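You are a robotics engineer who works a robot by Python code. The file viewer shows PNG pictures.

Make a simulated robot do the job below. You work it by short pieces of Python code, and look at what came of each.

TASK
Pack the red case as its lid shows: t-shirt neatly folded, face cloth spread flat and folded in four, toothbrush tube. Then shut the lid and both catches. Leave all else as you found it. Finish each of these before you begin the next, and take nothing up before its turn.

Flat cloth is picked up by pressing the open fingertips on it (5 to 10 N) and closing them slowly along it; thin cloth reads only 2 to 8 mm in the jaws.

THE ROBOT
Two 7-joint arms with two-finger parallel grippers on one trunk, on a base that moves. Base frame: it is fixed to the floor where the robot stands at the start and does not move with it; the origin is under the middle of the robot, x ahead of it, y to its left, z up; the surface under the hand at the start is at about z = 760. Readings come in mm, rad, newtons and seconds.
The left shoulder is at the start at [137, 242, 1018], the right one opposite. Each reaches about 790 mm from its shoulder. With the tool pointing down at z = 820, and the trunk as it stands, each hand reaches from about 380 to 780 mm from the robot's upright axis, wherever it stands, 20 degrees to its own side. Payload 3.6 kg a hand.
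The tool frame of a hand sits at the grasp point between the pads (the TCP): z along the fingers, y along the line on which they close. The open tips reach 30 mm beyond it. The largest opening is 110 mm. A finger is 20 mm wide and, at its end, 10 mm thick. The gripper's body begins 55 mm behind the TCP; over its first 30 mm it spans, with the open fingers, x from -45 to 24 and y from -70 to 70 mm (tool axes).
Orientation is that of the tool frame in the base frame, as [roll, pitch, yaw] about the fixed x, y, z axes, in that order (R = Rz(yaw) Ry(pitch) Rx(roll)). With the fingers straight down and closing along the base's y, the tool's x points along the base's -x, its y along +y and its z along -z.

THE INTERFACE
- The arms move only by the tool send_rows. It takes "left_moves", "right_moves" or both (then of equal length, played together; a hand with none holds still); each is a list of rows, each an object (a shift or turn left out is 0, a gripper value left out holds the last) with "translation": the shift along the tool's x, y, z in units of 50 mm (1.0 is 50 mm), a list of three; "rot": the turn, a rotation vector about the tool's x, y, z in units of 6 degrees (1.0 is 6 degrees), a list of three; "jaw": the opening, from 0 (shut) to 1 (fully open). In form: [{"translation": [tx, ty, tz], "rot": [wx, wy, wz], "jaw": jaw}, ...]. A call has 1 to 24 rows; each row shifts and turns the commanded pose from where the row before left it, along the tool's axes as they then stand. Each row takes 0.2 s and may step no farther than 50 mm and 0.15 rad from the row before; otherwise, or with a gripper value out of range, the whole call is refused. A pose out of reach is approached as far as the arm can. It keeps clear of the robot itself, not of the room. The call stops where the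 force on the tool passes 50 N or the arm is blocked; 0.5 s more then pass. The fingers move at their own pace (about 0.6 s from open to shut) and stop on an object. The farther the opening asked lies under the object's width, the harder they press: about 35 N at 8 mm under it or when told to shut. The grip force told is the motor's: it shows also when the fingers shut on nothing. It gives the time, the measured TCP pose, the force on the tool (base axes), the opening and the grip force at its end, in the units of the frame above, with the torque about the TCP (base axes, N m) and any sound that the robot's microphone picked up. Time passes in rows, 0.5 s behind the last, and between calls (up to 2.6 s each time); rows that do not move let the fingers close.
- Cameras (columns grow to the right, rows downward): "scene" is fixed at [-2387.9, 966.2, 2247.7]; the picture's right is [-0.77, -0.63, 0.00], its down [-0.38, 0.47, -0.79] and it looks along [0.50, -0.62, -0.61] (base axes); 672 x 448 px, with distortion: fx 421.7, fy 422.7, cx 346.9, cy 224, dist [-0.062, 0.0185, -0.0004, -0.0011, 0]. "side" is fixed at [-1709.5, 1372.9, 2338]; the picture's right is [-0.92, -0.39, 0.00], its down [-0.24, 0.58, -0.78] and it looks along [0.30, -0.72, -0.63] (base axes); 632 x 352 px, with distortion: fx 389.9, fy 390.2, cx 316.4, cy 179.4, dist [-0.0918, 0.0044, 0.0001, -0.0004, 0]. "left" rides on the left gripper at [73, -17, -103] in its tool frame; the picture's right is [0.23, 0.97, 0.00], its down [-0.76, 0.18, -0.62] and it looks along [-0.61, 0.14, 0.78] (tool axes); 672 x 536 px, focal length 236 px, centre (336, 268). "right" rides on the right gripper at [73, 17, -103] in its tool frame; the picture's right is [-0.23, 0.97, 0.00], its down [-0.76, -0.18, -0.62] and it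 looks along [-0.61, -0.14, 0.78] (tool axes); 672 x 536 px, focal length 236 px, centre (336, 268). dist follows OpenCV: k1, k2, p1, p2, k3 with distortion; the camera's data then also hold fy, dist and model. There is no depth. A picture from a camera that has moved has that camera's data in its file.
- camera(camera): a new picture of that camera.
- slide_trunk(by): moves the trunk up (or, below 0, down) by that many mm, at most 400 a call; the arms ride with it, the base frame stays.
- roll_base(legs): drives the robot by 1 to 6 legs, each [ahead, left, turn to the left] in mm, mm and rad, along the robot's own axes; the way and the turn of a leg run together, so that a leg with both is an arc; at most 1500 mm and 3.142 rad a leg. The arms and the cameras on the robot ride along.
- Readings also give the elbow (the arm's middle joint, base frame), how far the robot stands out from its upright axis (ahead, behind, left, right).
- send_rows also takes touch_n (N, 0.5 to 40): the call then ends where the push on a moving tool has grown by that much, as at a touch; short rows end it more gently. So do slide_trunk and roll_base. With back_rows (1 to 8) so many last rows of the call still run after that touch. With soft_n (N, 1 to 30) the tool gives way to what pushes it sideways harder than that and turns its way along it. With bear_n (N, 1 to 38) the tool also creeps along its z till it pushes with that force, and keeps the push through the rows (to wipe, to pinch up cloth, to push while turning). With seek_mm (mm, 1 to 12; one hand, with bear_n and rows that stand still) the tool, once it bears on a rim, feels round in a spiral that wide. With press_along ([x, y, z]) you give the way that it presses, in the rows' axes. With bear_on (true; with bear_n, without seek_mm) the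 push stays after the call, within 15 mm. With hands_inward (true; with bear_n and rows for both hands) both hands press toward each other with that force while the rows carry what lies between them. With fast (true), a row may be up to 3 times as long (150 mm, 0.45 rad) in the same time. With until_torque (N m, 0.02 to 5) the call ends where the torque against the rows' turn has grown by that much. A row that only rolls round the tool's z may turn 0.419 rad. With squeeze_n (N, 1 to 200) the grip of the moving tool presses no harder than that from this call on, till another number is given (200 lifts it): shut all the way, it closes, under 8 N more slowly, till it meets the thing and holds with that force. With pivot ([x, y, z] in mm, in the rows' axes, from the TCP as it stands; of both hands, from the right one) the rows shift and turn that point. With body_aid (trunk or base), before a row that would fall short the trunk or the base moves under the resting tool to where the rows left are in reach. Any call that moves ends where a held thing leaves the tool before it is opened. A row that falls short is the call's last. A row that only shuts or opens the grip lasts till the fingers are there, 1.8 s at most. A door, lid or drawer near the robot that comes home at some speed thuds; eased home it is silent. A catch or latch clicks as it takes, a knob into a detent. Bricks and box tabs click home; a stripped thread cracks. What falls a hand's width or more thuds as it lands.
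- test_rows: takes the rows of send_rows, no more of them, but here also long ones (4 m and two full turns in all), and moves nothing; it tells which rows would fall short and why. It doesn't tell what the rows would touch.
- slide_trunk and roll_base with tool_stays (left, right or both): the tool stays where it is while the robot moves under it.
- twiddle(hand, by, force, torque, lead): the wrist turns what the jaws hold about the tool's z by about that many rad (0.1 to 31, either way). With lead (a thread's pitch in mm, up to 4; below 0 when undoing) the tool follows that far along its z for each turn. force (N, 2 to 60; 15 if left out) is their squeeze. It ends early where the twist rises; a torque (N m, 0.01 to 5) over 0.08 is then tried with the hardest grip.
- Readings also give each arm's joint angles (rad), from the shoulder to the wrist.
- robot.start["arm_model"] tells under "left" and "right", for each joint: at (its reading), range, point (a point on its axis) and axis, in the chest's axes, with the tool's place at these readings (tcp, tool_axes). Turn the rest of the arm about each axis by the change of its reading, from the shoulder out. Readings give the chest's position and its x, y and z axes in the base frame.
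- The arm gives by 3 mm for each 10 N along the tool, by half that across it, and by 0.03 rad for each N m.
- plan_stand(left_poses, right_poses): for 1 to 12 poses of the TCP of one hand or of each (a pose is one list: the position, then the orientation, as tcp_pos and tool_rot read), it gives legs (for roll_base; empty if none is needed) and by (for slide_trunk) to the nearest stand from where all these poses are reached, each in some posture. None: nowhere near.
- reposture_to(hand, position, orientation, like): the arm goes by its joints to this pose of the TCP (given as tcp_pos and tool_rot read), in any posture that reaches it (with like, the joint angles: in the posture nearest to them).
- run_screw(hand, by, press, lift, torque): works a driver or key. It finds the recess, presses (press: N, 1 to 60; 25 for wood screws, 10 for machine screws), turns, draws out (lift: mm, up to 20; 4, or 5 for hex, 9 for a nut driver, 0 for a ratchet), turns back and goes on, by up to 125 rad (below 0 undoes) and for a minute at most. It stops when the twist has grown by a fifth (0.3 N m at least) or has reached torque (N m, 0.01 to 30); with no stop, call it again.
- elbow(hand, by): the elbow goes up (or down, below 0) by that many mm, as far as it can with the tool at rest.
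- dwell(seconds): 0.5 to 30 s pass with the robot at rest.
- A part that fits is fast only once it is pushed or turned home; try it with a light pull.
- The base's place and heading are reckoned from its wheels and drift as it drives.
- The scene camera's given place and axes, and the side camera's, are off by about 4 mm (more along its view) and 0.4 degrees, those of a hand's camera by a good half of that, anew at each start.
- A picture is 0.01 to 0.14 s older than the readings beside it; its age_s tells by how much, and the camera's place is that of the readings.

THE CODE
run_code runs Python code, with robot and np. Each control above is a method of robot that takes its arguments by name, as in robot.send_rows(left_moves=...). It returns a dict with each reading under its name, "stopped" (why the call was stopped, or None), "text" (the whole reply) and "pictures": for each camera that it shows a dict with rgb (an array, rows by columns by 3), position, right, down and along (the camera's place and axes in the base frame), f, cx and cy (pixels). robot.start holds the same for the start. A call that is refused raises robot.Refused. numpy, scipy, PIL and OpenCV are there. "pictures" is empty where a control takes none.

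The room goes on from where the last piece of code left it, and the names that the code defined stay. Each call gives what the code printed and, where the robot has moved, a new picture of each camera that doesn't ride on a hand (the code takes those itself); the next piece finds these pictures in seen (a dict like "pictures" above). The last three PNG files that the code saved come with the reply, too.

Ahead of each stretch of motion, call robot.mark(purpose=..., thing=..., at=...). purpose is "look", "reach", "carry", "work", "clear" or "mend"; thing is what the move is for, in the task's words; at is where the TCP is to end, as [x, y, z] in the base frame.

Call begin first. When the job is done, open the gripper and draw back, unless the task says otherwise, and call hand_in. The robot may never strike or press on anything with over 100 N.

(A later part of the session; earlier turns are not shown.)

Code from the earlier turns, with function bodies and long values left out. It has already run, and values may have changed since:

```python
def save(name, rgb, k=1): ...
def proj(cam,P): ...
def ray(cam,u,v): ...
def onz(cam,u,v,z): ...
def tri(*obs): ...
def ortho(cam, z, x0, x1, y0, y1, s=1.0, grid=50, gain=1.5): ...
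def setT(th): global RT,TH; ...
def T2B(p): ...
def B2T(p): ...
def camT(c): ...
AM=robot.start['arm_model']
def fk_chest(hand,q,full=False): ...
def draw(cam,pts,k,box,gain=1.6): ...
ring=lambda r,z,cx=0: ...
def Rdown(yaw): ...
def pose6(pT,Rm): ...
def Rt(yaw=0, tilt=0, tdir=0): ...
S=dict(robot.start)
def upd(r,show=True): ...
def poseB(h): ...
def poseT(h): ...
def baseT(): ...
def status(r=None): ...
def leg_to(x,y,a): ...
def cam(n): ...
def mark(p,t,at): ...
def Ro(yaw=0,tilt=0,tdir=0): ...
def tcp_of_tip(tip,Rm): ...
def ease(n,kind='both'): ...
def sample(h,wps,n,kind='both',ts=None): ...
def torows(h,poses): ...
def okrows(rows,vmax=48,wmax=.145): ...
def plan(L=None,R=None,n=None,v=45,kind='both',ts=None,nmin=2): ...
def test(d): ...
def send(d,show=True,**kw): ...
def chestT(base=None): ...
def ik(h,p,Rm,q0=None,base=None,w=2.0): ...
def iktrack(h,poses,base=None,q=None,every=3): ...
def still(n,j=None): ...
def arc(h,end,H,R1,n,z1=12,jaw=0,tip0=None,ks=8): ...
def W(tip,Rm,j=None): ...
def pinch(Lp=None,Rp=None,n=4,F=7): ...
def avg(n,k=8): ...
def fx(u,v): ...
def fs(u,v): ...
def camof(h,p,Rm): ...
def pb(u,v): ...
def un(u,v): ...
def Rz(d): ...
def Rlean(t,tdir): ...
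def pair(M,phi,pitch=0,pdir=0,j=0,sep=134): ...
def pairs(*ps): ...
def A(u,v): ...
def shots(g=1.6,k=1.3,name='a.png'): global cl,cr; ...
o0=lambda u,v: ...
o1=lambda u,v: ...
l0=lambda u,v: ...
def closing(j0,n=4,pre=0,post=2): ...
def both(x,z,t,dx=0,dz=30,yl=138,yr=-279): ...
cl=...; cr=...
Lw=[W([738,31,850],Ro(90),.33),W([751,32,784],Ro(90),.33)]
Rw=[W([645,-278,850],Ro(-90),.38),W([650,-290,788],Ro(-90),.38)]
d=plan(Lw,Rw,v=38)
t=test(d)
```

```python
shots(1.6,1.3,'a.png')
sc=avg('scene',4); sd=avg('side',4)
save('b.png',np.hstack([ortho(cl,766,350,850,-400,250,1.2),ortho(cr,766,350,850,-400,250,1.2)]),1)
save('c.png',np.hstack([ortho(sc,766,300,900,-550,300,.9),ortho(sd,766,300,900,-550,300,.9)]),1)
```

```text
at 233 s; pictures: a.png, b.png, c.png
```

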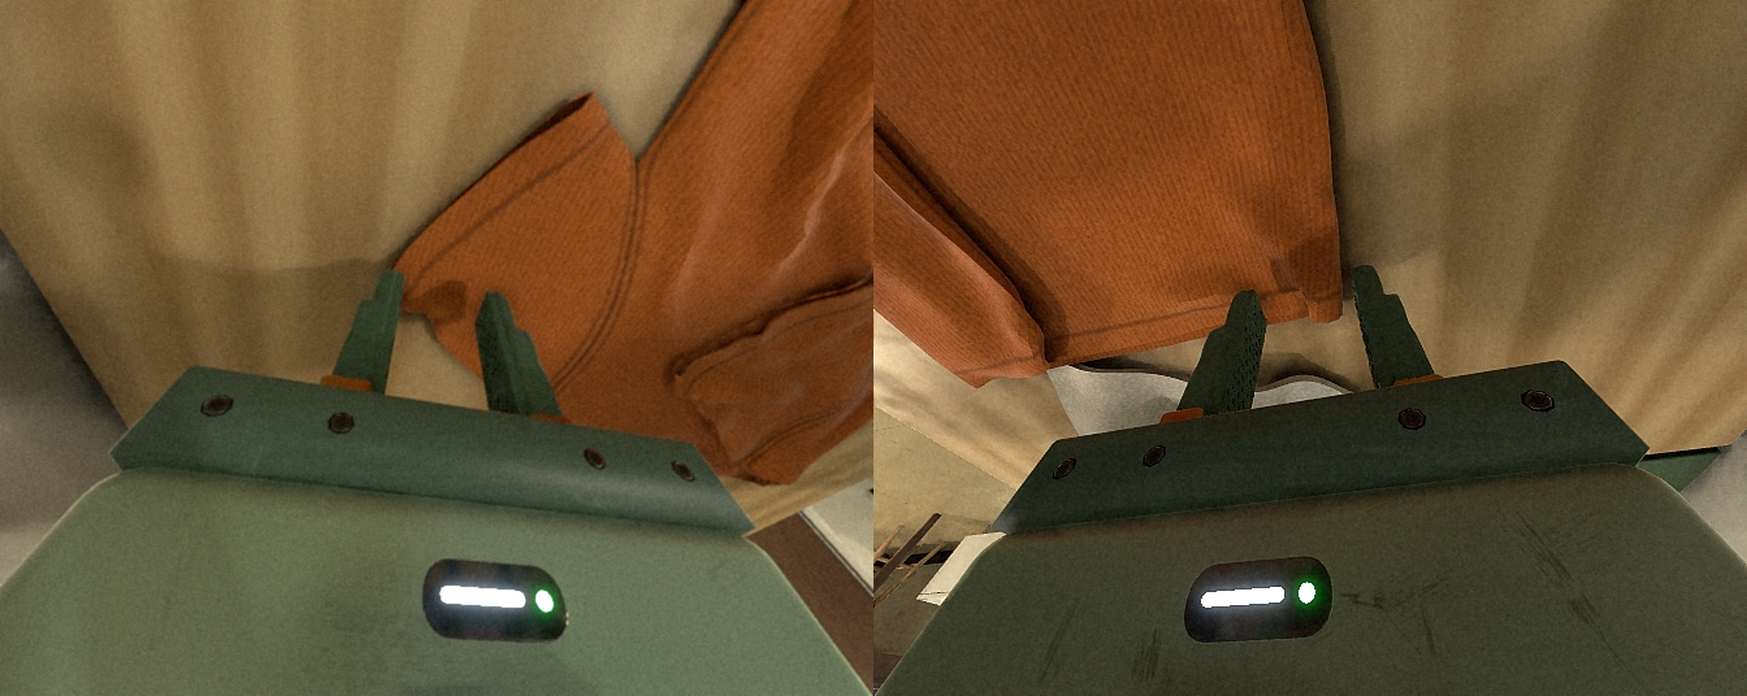

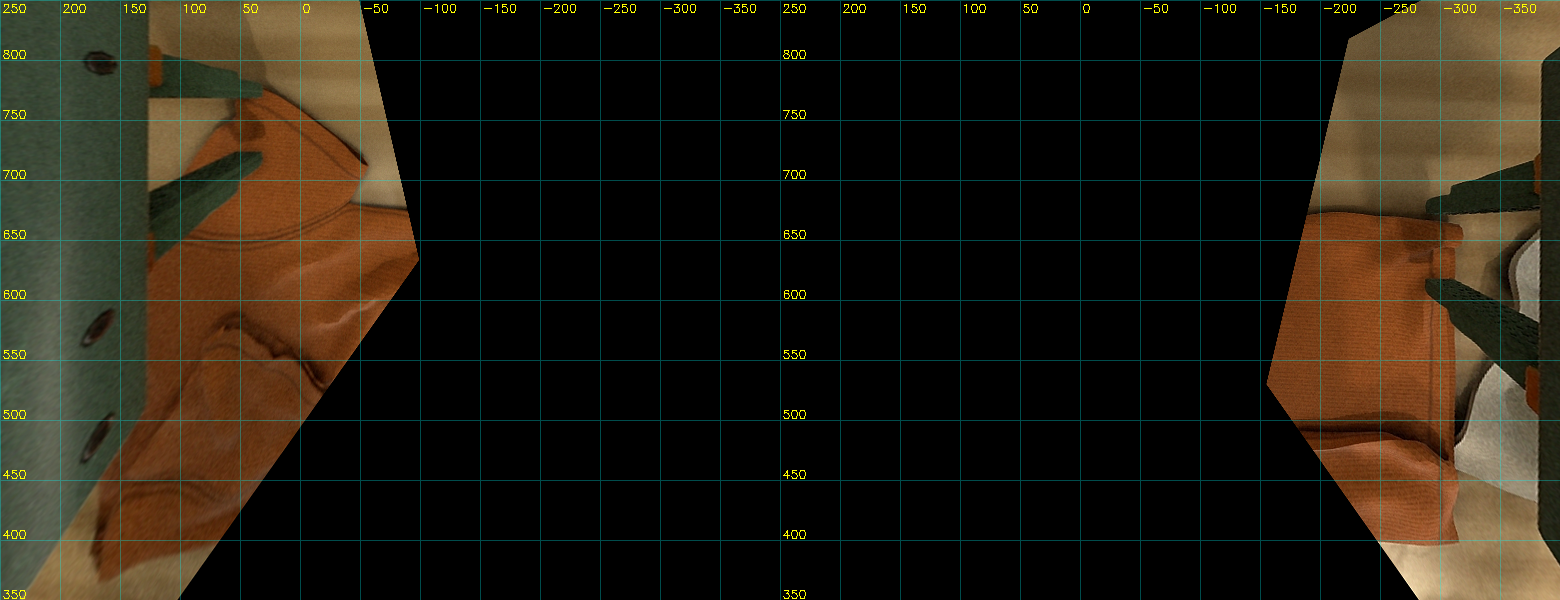

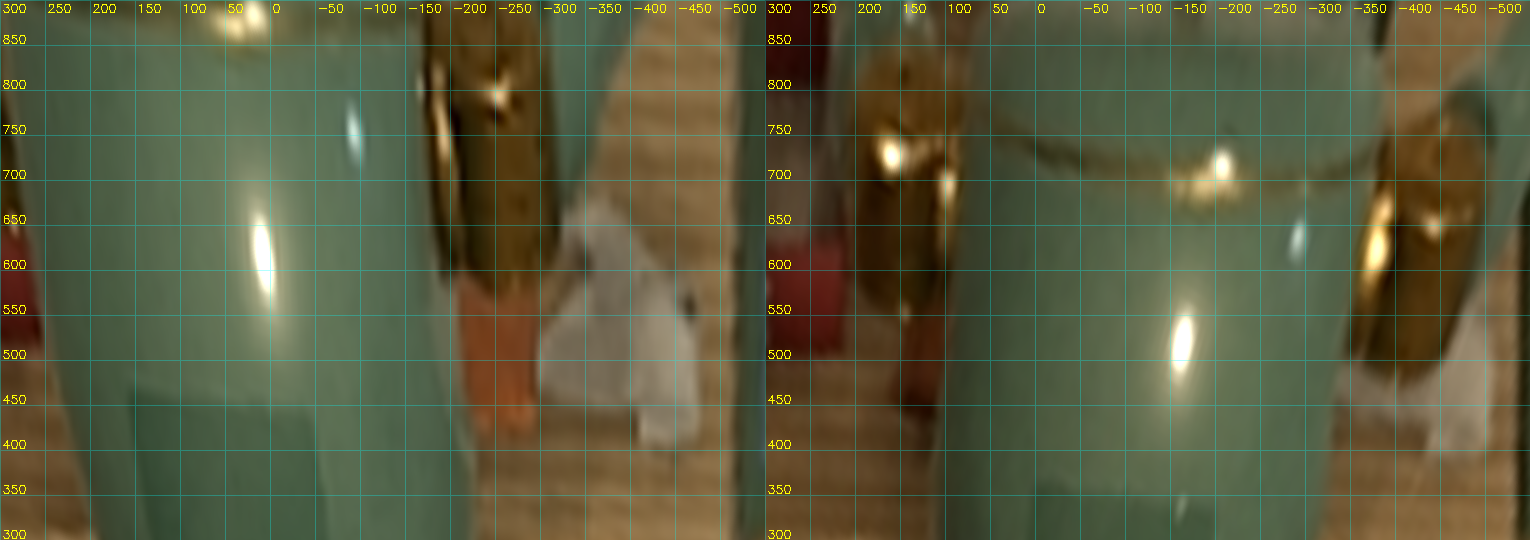

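```python
mark('reach','t-shirt (far sleeve and hem)',[749,33,795])
r=pinch(([749,33,797],),([649,-292,797],))
shots(1.6,1.3,'a.png')
```

```text
touch [('left', array([747.8,  31.9, 792.9]), [0.4, 0.0, 8.4]), ('right', array([ 649.4, -292.1,  794.7]), [0.8, 0.6, 8.2])]
left joints allow a turn about the tool's z of: [1.745, -4.538]|right joints allow a turn about the tool's z of: [4.712, -1.745]
left T [748.6  32.2 792.8] z [-0.  0. -1.] y [-1.  0.  0.] F [-0.5  1.2  7.5] w 3.0 g 35.1 q [ 1.93  0.37 -1.8   1.06 -1.95  1.68 -1.29]
right T [ 649.4 -292.   794.9] z [-0.  0. -1.] y [ 1. -0. -0.] F [-1.   0.6  7.8] w 3.5 g 35.4 q [ 1.93  0.52 -1.74  1.45 -2.04  1.7  -1.28]
base [ 59.317 -60.992  -0.122] chest [ 172.5  -75.2 1029.5] t 236.4
at 236 s; pictures: scene, side, a.png
```

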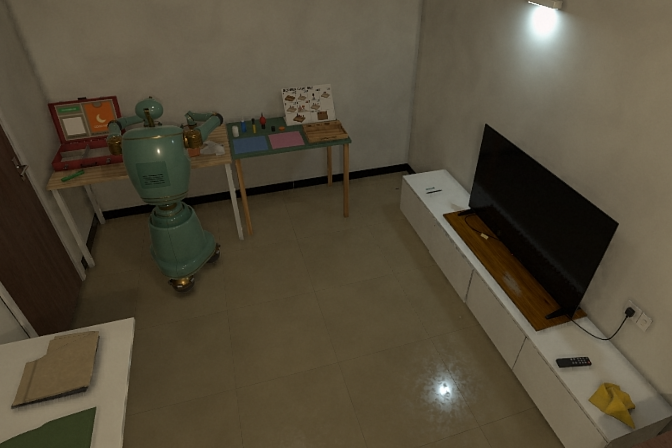

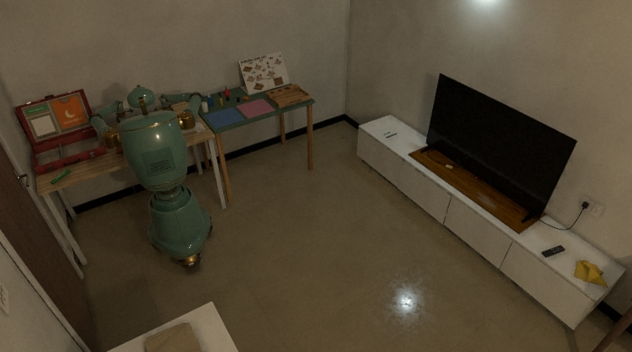

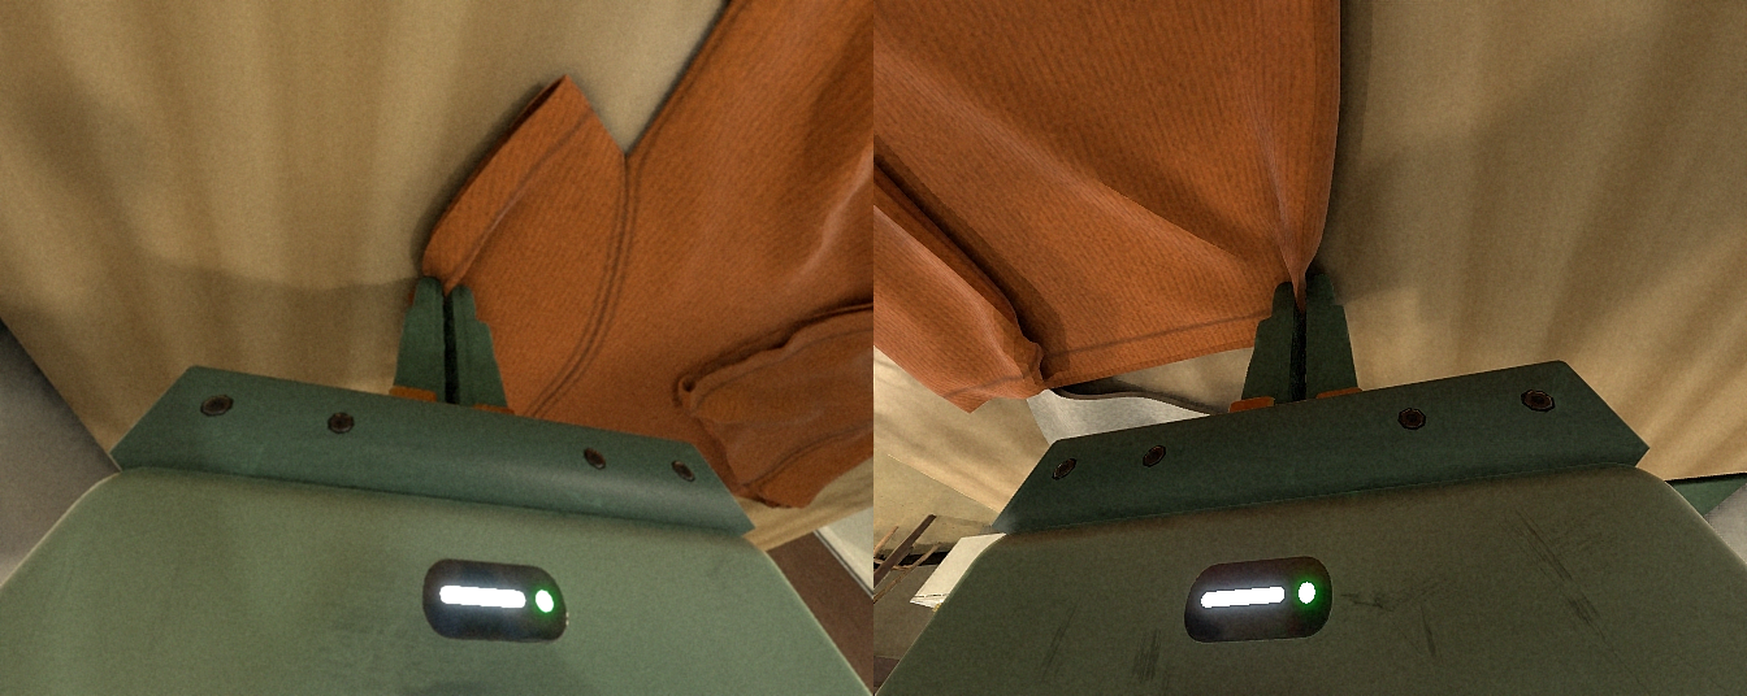

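```python
mark('work','t-shirt (draw the far side flat)',[785,62,815])
d=plan([([755,37,812],Ro(90),0),([785,62,818],Ro(90),0)],[([655,-292,814],Ro(-90),0),([682,-290,820],Ro(-90),0)],n=7)
test(d); send(d)
shots(1.6,1.3,'a.png')
save('b.png',np.hstack([ortho(cl,766,350,850,-400,250,1.2),ortho(cr,766,350,850,-400,250,1.2)]),1)
```

```text
7 rows: every row is in reach
left joints allow a turn about the tool's z of: [1.396, -4.712]|right joints allow a turn about the tool's z of: [4.712, -1.571]
left T [785.7  62.  815.1] z [-0.01  0.   -1.  ] y [-1.    0.    0.01] F [-0.4 -0.4 -0.3] w 2.8 g 35.1 q [ 1.96  0.31 -1.82  0.8  -1.9   1.75 -1.53]
right T [ 681.7 -290.3  817.2] z [ 0.01  0.   -1.  ] y [1.   0.   0.01] F [0.3 0.9 0.5] w 3.5 g 35.2 q [ 1.97  0.43 -1.74  1.27 -2.    1.74 -1.39]
base [ 59.234 -61.047  -0.122] chest [ 173.8  -75.3 1029.1] t 238.2
at 238 s; pictures: scene, side, a.png, b.png
```

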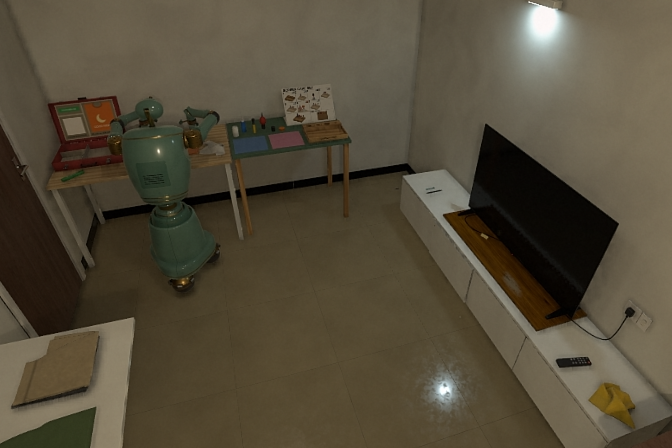

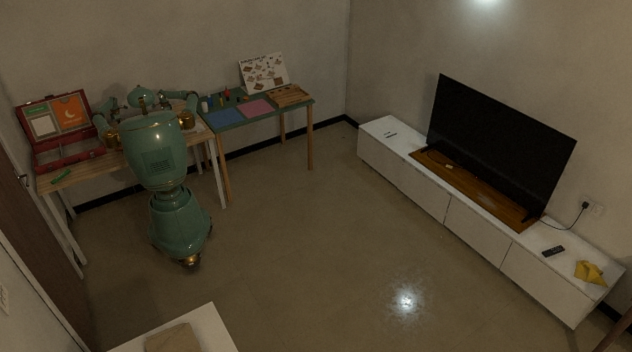

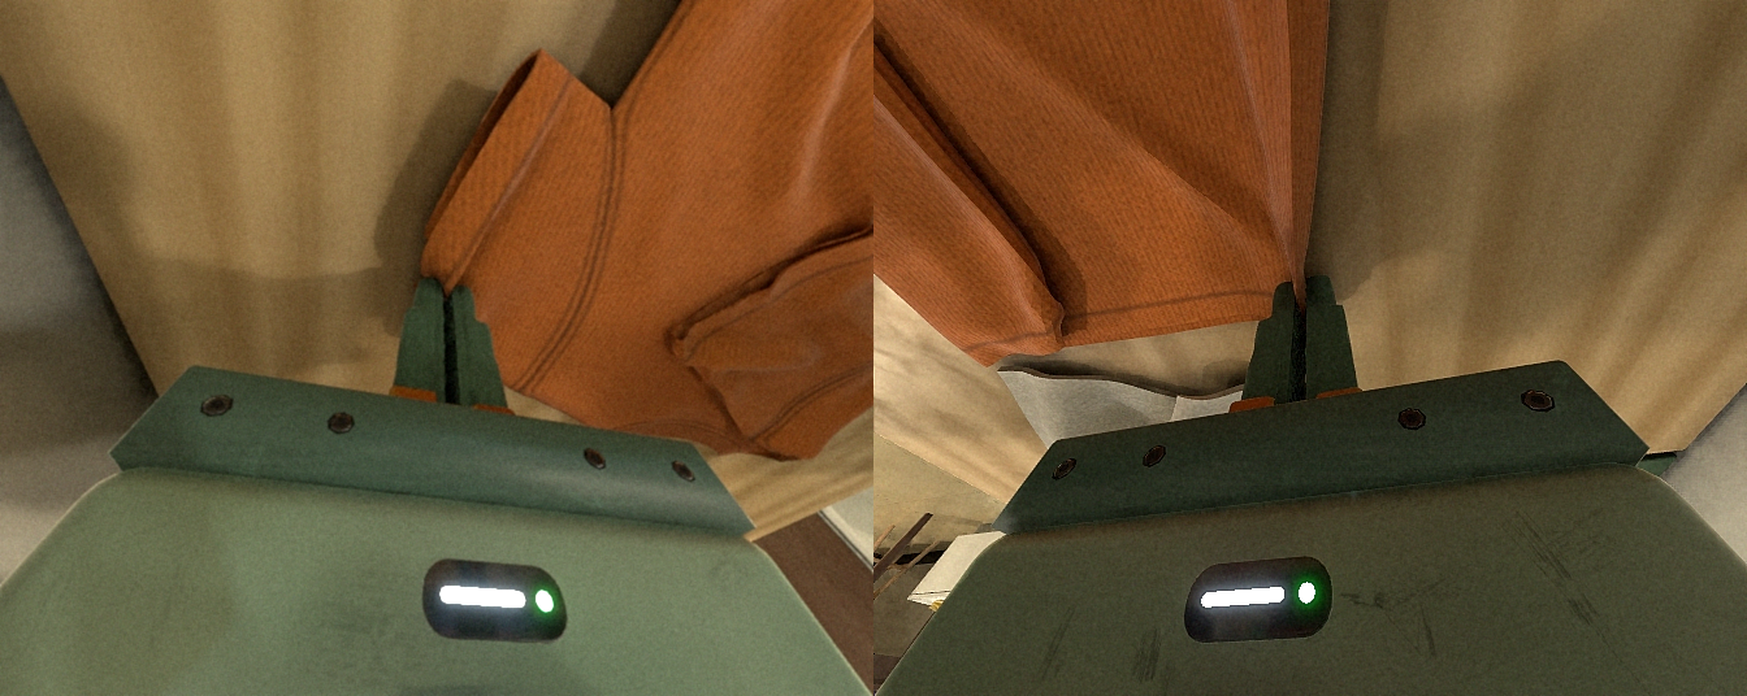

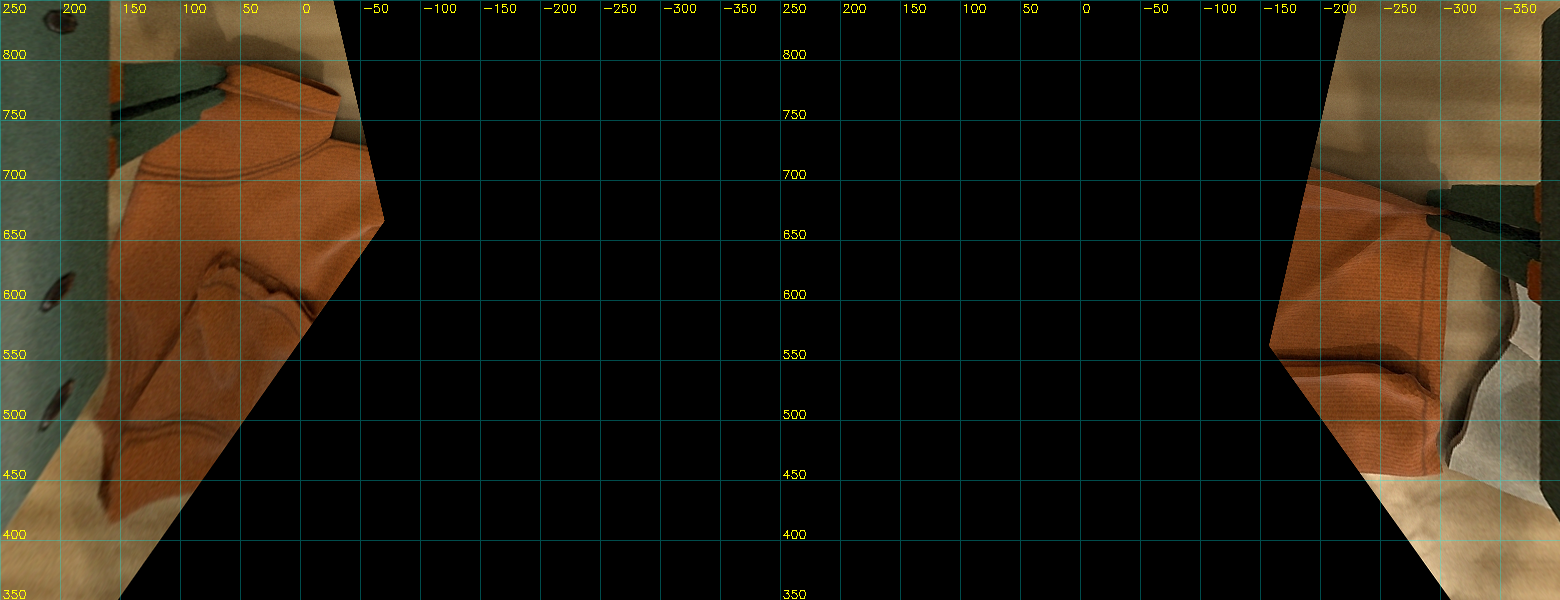

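```python
mark('work','t-shirt (fold the far side over)',[525,62,806])
n=12
RL=Ro(90,15,0); RR=Ro(-90,10,0)
d={'left_moves':torows('left',arc('left',(537,62),88,RL,n,z1=19)),'right_moves':torows('right',arc('right',(633,-291),18,RR,n,z1=16))}
print([okrows(v,49) for v in d.values()])
t=test(d)
if 'every row' in t['text'] and all(okrows(v,49) for v in d.values()):
    send(d)
    shots(1.6,1.3,'a.png')
    save('b.png',np.hstack([ortho(cl,772,350,850,-400,250,1.2),ortho(cr,772,350,850,-400,250,1.2)]),1)
```

```text
[True, True]
12 rows: every row is in reach
left joints allow a turn about the tool's z of: [2.967, -3.84]|right joints allow a turn about the tool's z of: [4.363, -2.094]
left T [528.6  62.3 809.6] z [ 0.26  0.   -0.97] y [-0.97 -0.   -0.26] F [0.5 1.2 0.4] w 2.8 g 35.0 q [ 2.04  0.83 -1.84  2.38 -2.41  1.7  -0.39]
right T [ 627.9 -290.8  808.2] z [ 0.17 -0.   -0.99] y [0.99 0.   0.17] F [-0.   0.2  0.2] w 3.5 g 34.9 q [ 1.95  0.64 -1.73  1.73 -2.18  1.61 -1.05]
base [ 59.234 -61.047  -0.122] chest [ 173.6  -75.3 1029.2] t 241.4
at 241 s; pictures: scene, side, a.png, b.png
```

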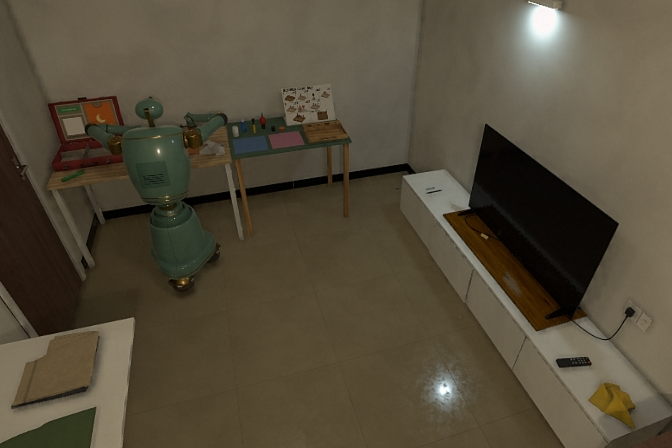

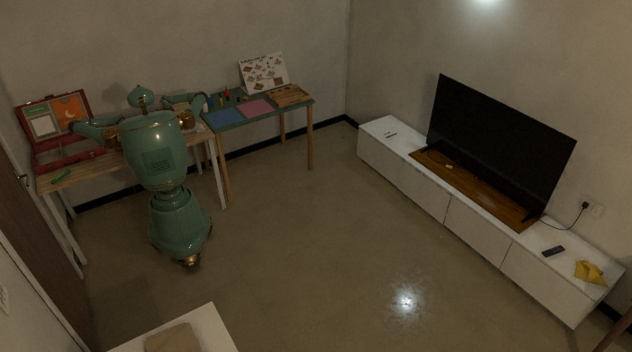

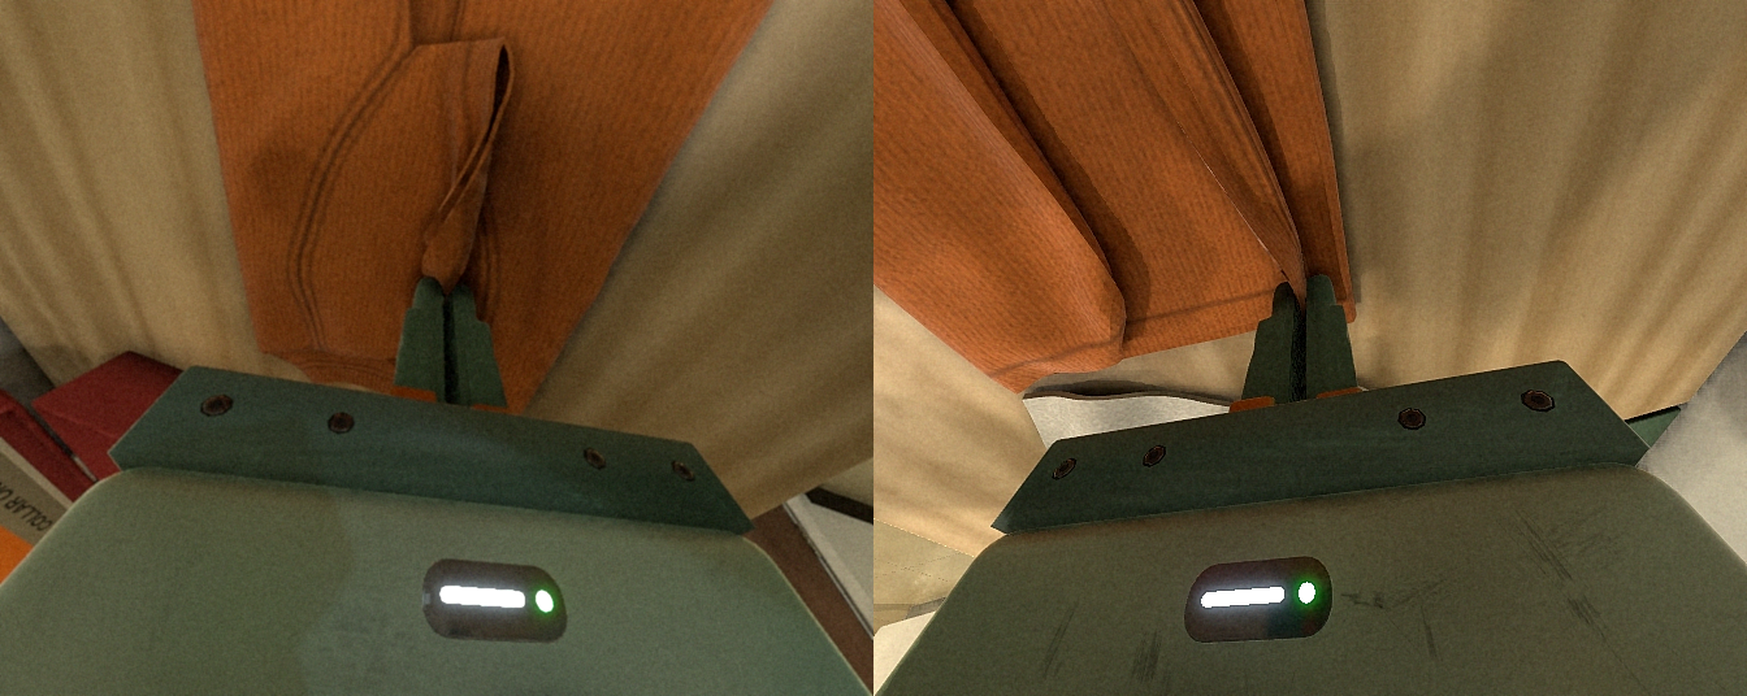

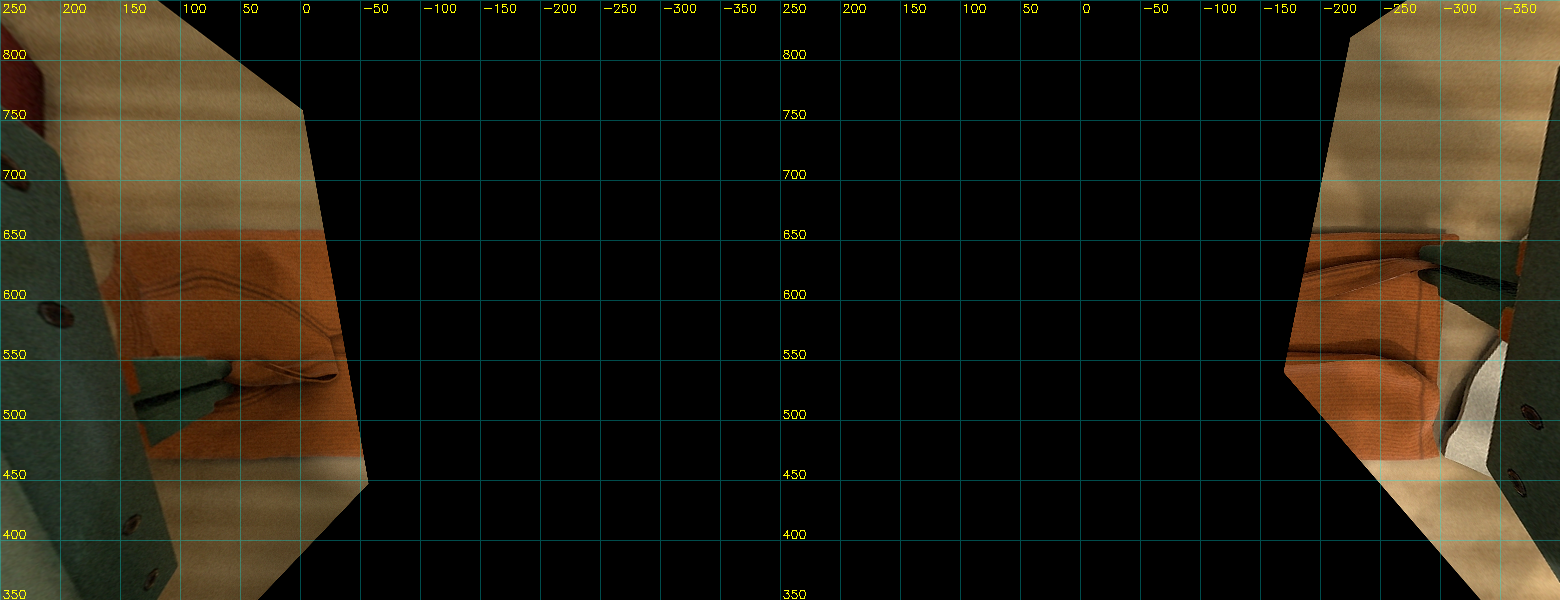

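```python
mark('clear','t-shirt (let go of the far side)',[490,62,880])
d1=plan([W([537,62,785],Ro(90,8,0),.3)],[W([631,-291,780],Ro(-90,5,0),.28)],n=2)
send(d1,show=False)
d=plan([W([512,62,782],Ro(90),.3),W([490,62,786],Ro(90),.3),W([485,55,850],Ro(90),.3)],
       [W([606,-291,778],Ro(-90),.28),W([584,-291,781],Ro(-90),.28),W([575,-291,850],Ro(-90),.28)],n=8)
test(d); send(d)
shots(1.6,1.3,'a.png')
save('b.png',np.hstack([ortho(cl,770,350,850,-400,250,1.2),ortho(cr,770,350,850,-400,250,1.2)]),1)
```

```text
8 rows: every row is in reach
left joints allow a turn about the tool's z of: [2.443, -4.189]|right joints allow a turn about the tool's z of: [4.538, -1.92]
left T [484.7  55.4 879. ] z [ 0.01 -0.   -1.  ] y [-1.    0.   -0.01] F [0.4 0.1 0.2] w 32.8 g 0.1 q [ 2.15  0.83 -1.66  2.34 -1.97  1.84 -0.53]
right T [ 575.  -290.5  880.5] z [-0.  0. -1.] y [ 1.  0. -0.] F [0.5 0.3 0.1] w 30.5 g 0.0 q [ 2.12  0.68 -1.7   1.82 -1.99  1.86 -1.15]
base [ 59.234 -61.047  -0.122] chest [ 173.7  -75.1 1029.1] t 244.4
at 244 s; pictures: scene, side, a.png, b.png
```

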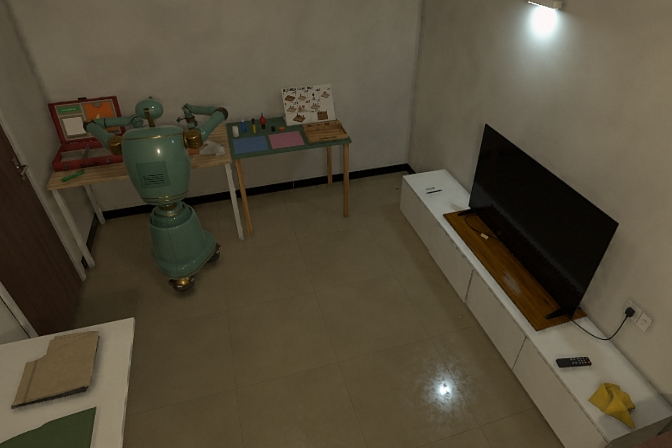

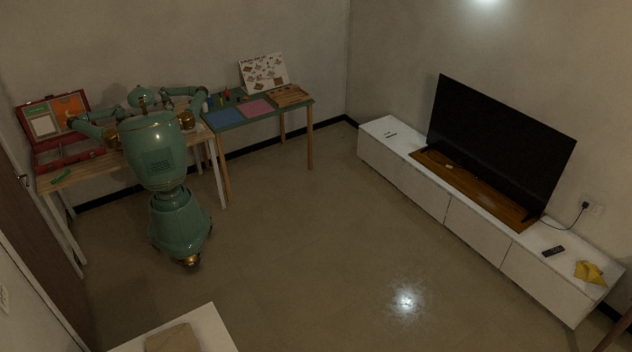

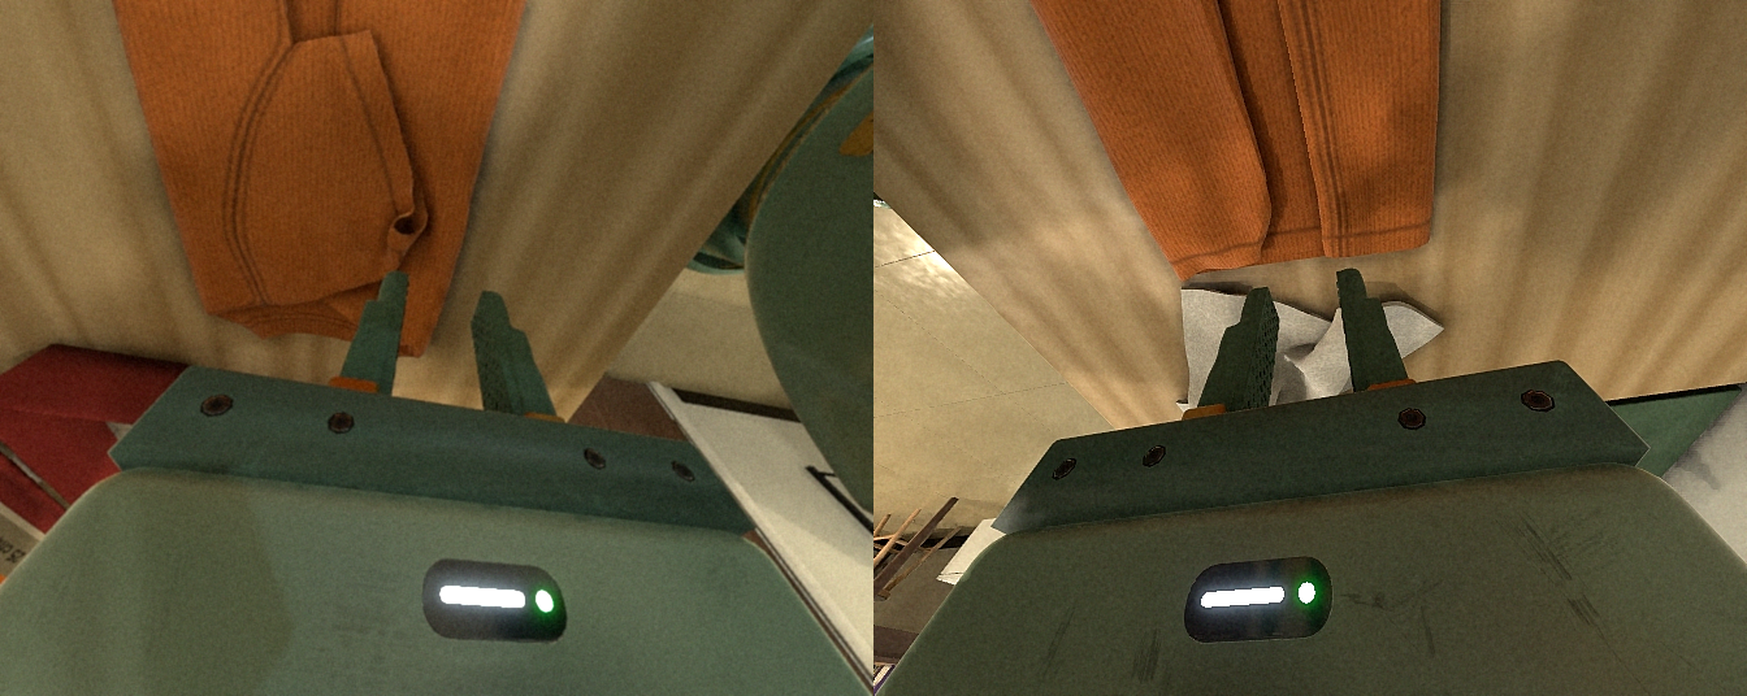

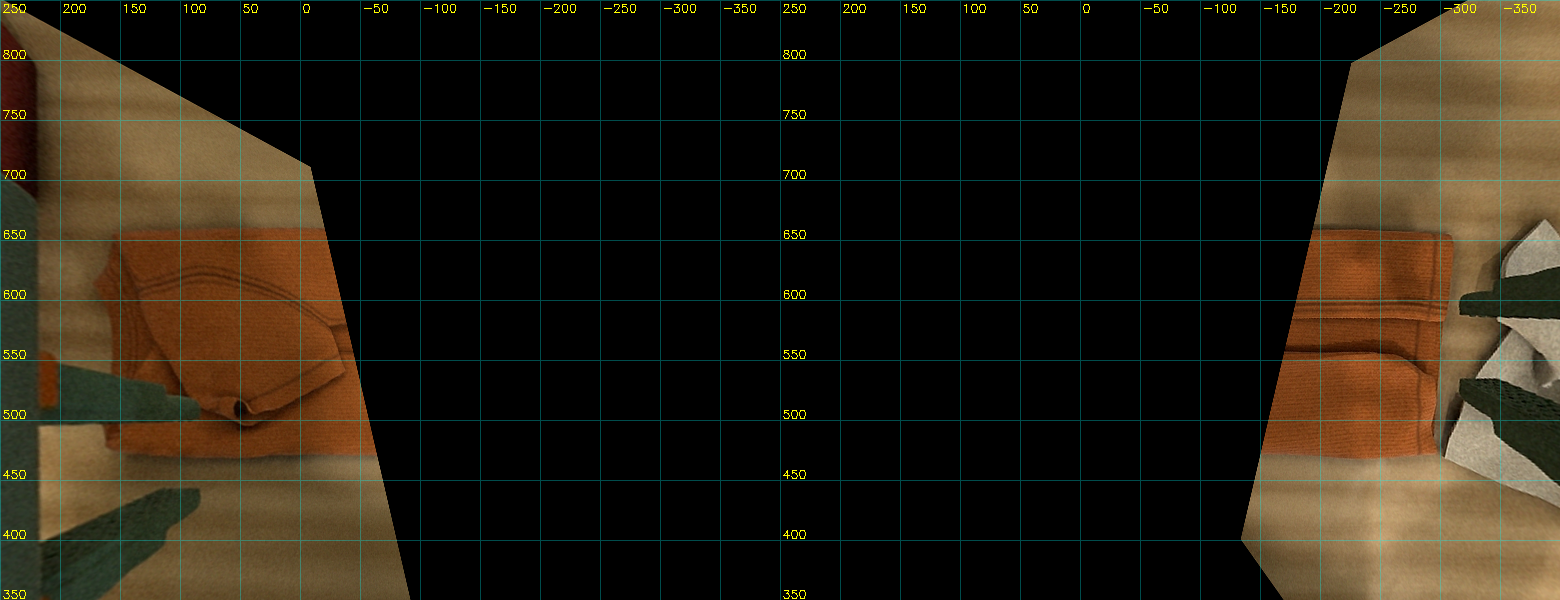

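```python
def chk(h,p,Rm,base,q0=None,tag=''):
    q=np.array(S[h+'_joint angles'] if q0 is None else q0)
    for _ in range(3): q,e,er,pts=ik(h,p,Rm,q,base,w=.5)
    rg=np.array(AM[h]['range']); m=np.min(np.minimum(q-rg[:,0],rg[:,1]-q))
    print(tag,h,np.round(p),'err %.0f %.2f'%(e,er),np.round(q,2),'margin %.2f'%m,'elbow',np.round(pts[3]))
    return q
print(np.round(AM['left']['range'],2).tolist()); print(np.round(AM['right']['range'],2).tolist())
for by in (-120,-140,-160):
    b=[59,by,np.radians(-7)]
    chk('left',[646,-284,795],Ro(180),b,np.array(S['left_joint angles'])+[0,0,0,0,0,0,-1.5],by)
    chk('right',[483,-275,795],Ro(-180),b,np.array(S['right_joint angles'])+[0,0,0,0,0,0,1.5],by)
b=[59,120,np.radians(-7)]
chk('left',[646,85,810],Ro(180,12,-90),b,np.array(S['left_joint angles'])+[0,0,0,0,0,0,-1.5])
chk('right',[483,85,810],Ro(-180,12,-90),b,np.array(S['right_joint angles'])+[0,0,0,0,0,0,1.5]);
```

```text
[[-1.15, 2.97], [-0.4, 2.57], [-2.57, 2.57], [0.03, 2.51], [-2.86, 2.86], [-2.86, 2.86], [-3.0, 3.0]]
[[-1.15, 2.97], [-0.4, 2.57], [-2.57, 2.57], [0.03, 2.51], [-2.86, 2.86], [-2.86, 2.86], [-3.0, 3.0]]
-120 left [ 646 -284  795] err 0 0.00 [ 1.8  -0.25 -1.53  0.77 -2.28  1.88  0.54] margin 0.15 elbow [499. -35. 995.]
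-120 right [ 483 -275  795] err 0 0.00 [ 1.98  0.57 -1.8   2.15 -2.11  1.65  0.96] margin 0.36 elbow [ 422. -553. 1040.]
-140 left [ 646 -284  795] err 0 0.00 [ 1.8  -0.16 -1.54  0.91 -2.28  1.88  0.58] margin 0.24 elbow [511. -28. 994.]
-140 right [ 483 -275  795] err 0 0.00 [ 2.    0.5  -1.81  2.12 -2.09  1.63  1.01] margin 0.39 elbow [ 433. -554. 1044.]
-160 left [ 646 -284  795] err 0 0.00 [ 1.79 -0.08 -1.52  1.02 -2.3   1.9   0.6 ] margin 0.32 elbow [519. -24. 991.]
-160 right [ 483 -275  795] err 0 0.00 [ 2.01  0.43 -1.81  2.09 -2.06  1.61  1.05] margin 0.42 elbow [ 443. -555. 1048.]
 left [646  85 810] err 0 0.00 [ 1.66  0.33 -1.32  1.49 -2.33  1.85  0.65] margin 0.54 elbow [524. 384. 959.]
 right [483  85 810] err 0 0.00 [ 1.94  0.06 -1.7   1.83 -2.21  2.02  0.97] margin 0.46 elbow [ 476. -163. 1034.]
at 244 s; pictures: none, as the robot has not moved
```

```python
mark('reach','t-shirt (hem, for the half fold)',[646,-284,830])
upd(robot.roll_base(legs=[leg_to(59,-135,baseT()[2])]),False)
shots(1.6,1.3,'b.png'); cl0,cr0=cl,cr
d=plan([([560,-130,885],Ro(130),.3),([645,-282,835],Ro(180),.3)],[([500,-330,880],Ro(-130),.3),([484,-273,835],Ro(-180),.3)],v=48)
t=test(d)
if 'every row' in t['text']:
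    send(d)
    shots(1.6,1.3,'a.png')
    save('c.png',np.vstack([np.hstack([ortho(cl0,770,400,750,-400,250,1.2),ortho(cr0,770,400,750,-400,250,1.2)]),np.hstack([ortho(cl,770,400,750,-400,250,1.2),ortho(cr,770,400,750,-400,250,1.2)])]),1)
```

```text
15 rows: every row is in reach
left joints allow a turn about the tool's z of: [3.665, -2.618]|right joints allow a turn about the tool's z of: [2.618, -4.014]
left T [ 645.1 -282.3  835.4] z [ 0.  0. -1.] y [-0. -1. -0.] F [0.2 0.2 0.2] w 32.8 g 0.1 q [ 1.93 -0.16 -1.61  0.92 -2.13  1.88  0.59]
right T [ 484.5 -273.1  835. ] z [-0.  0. -1.] y [-0. -1. -0.] F [0.2 0.  0.3] w 33.5 g 0.1 q [ 1.83  0.53 -1.49  2.13 -2.26  2.    0.82]
base [ 5.66480e+01 -1.38309e+02 -1.13000e-01] chest [ 174.  -149.4 1029.1] t 249.2
at 249 s; pictures: scene, side, b.png, a.png, c.png
```

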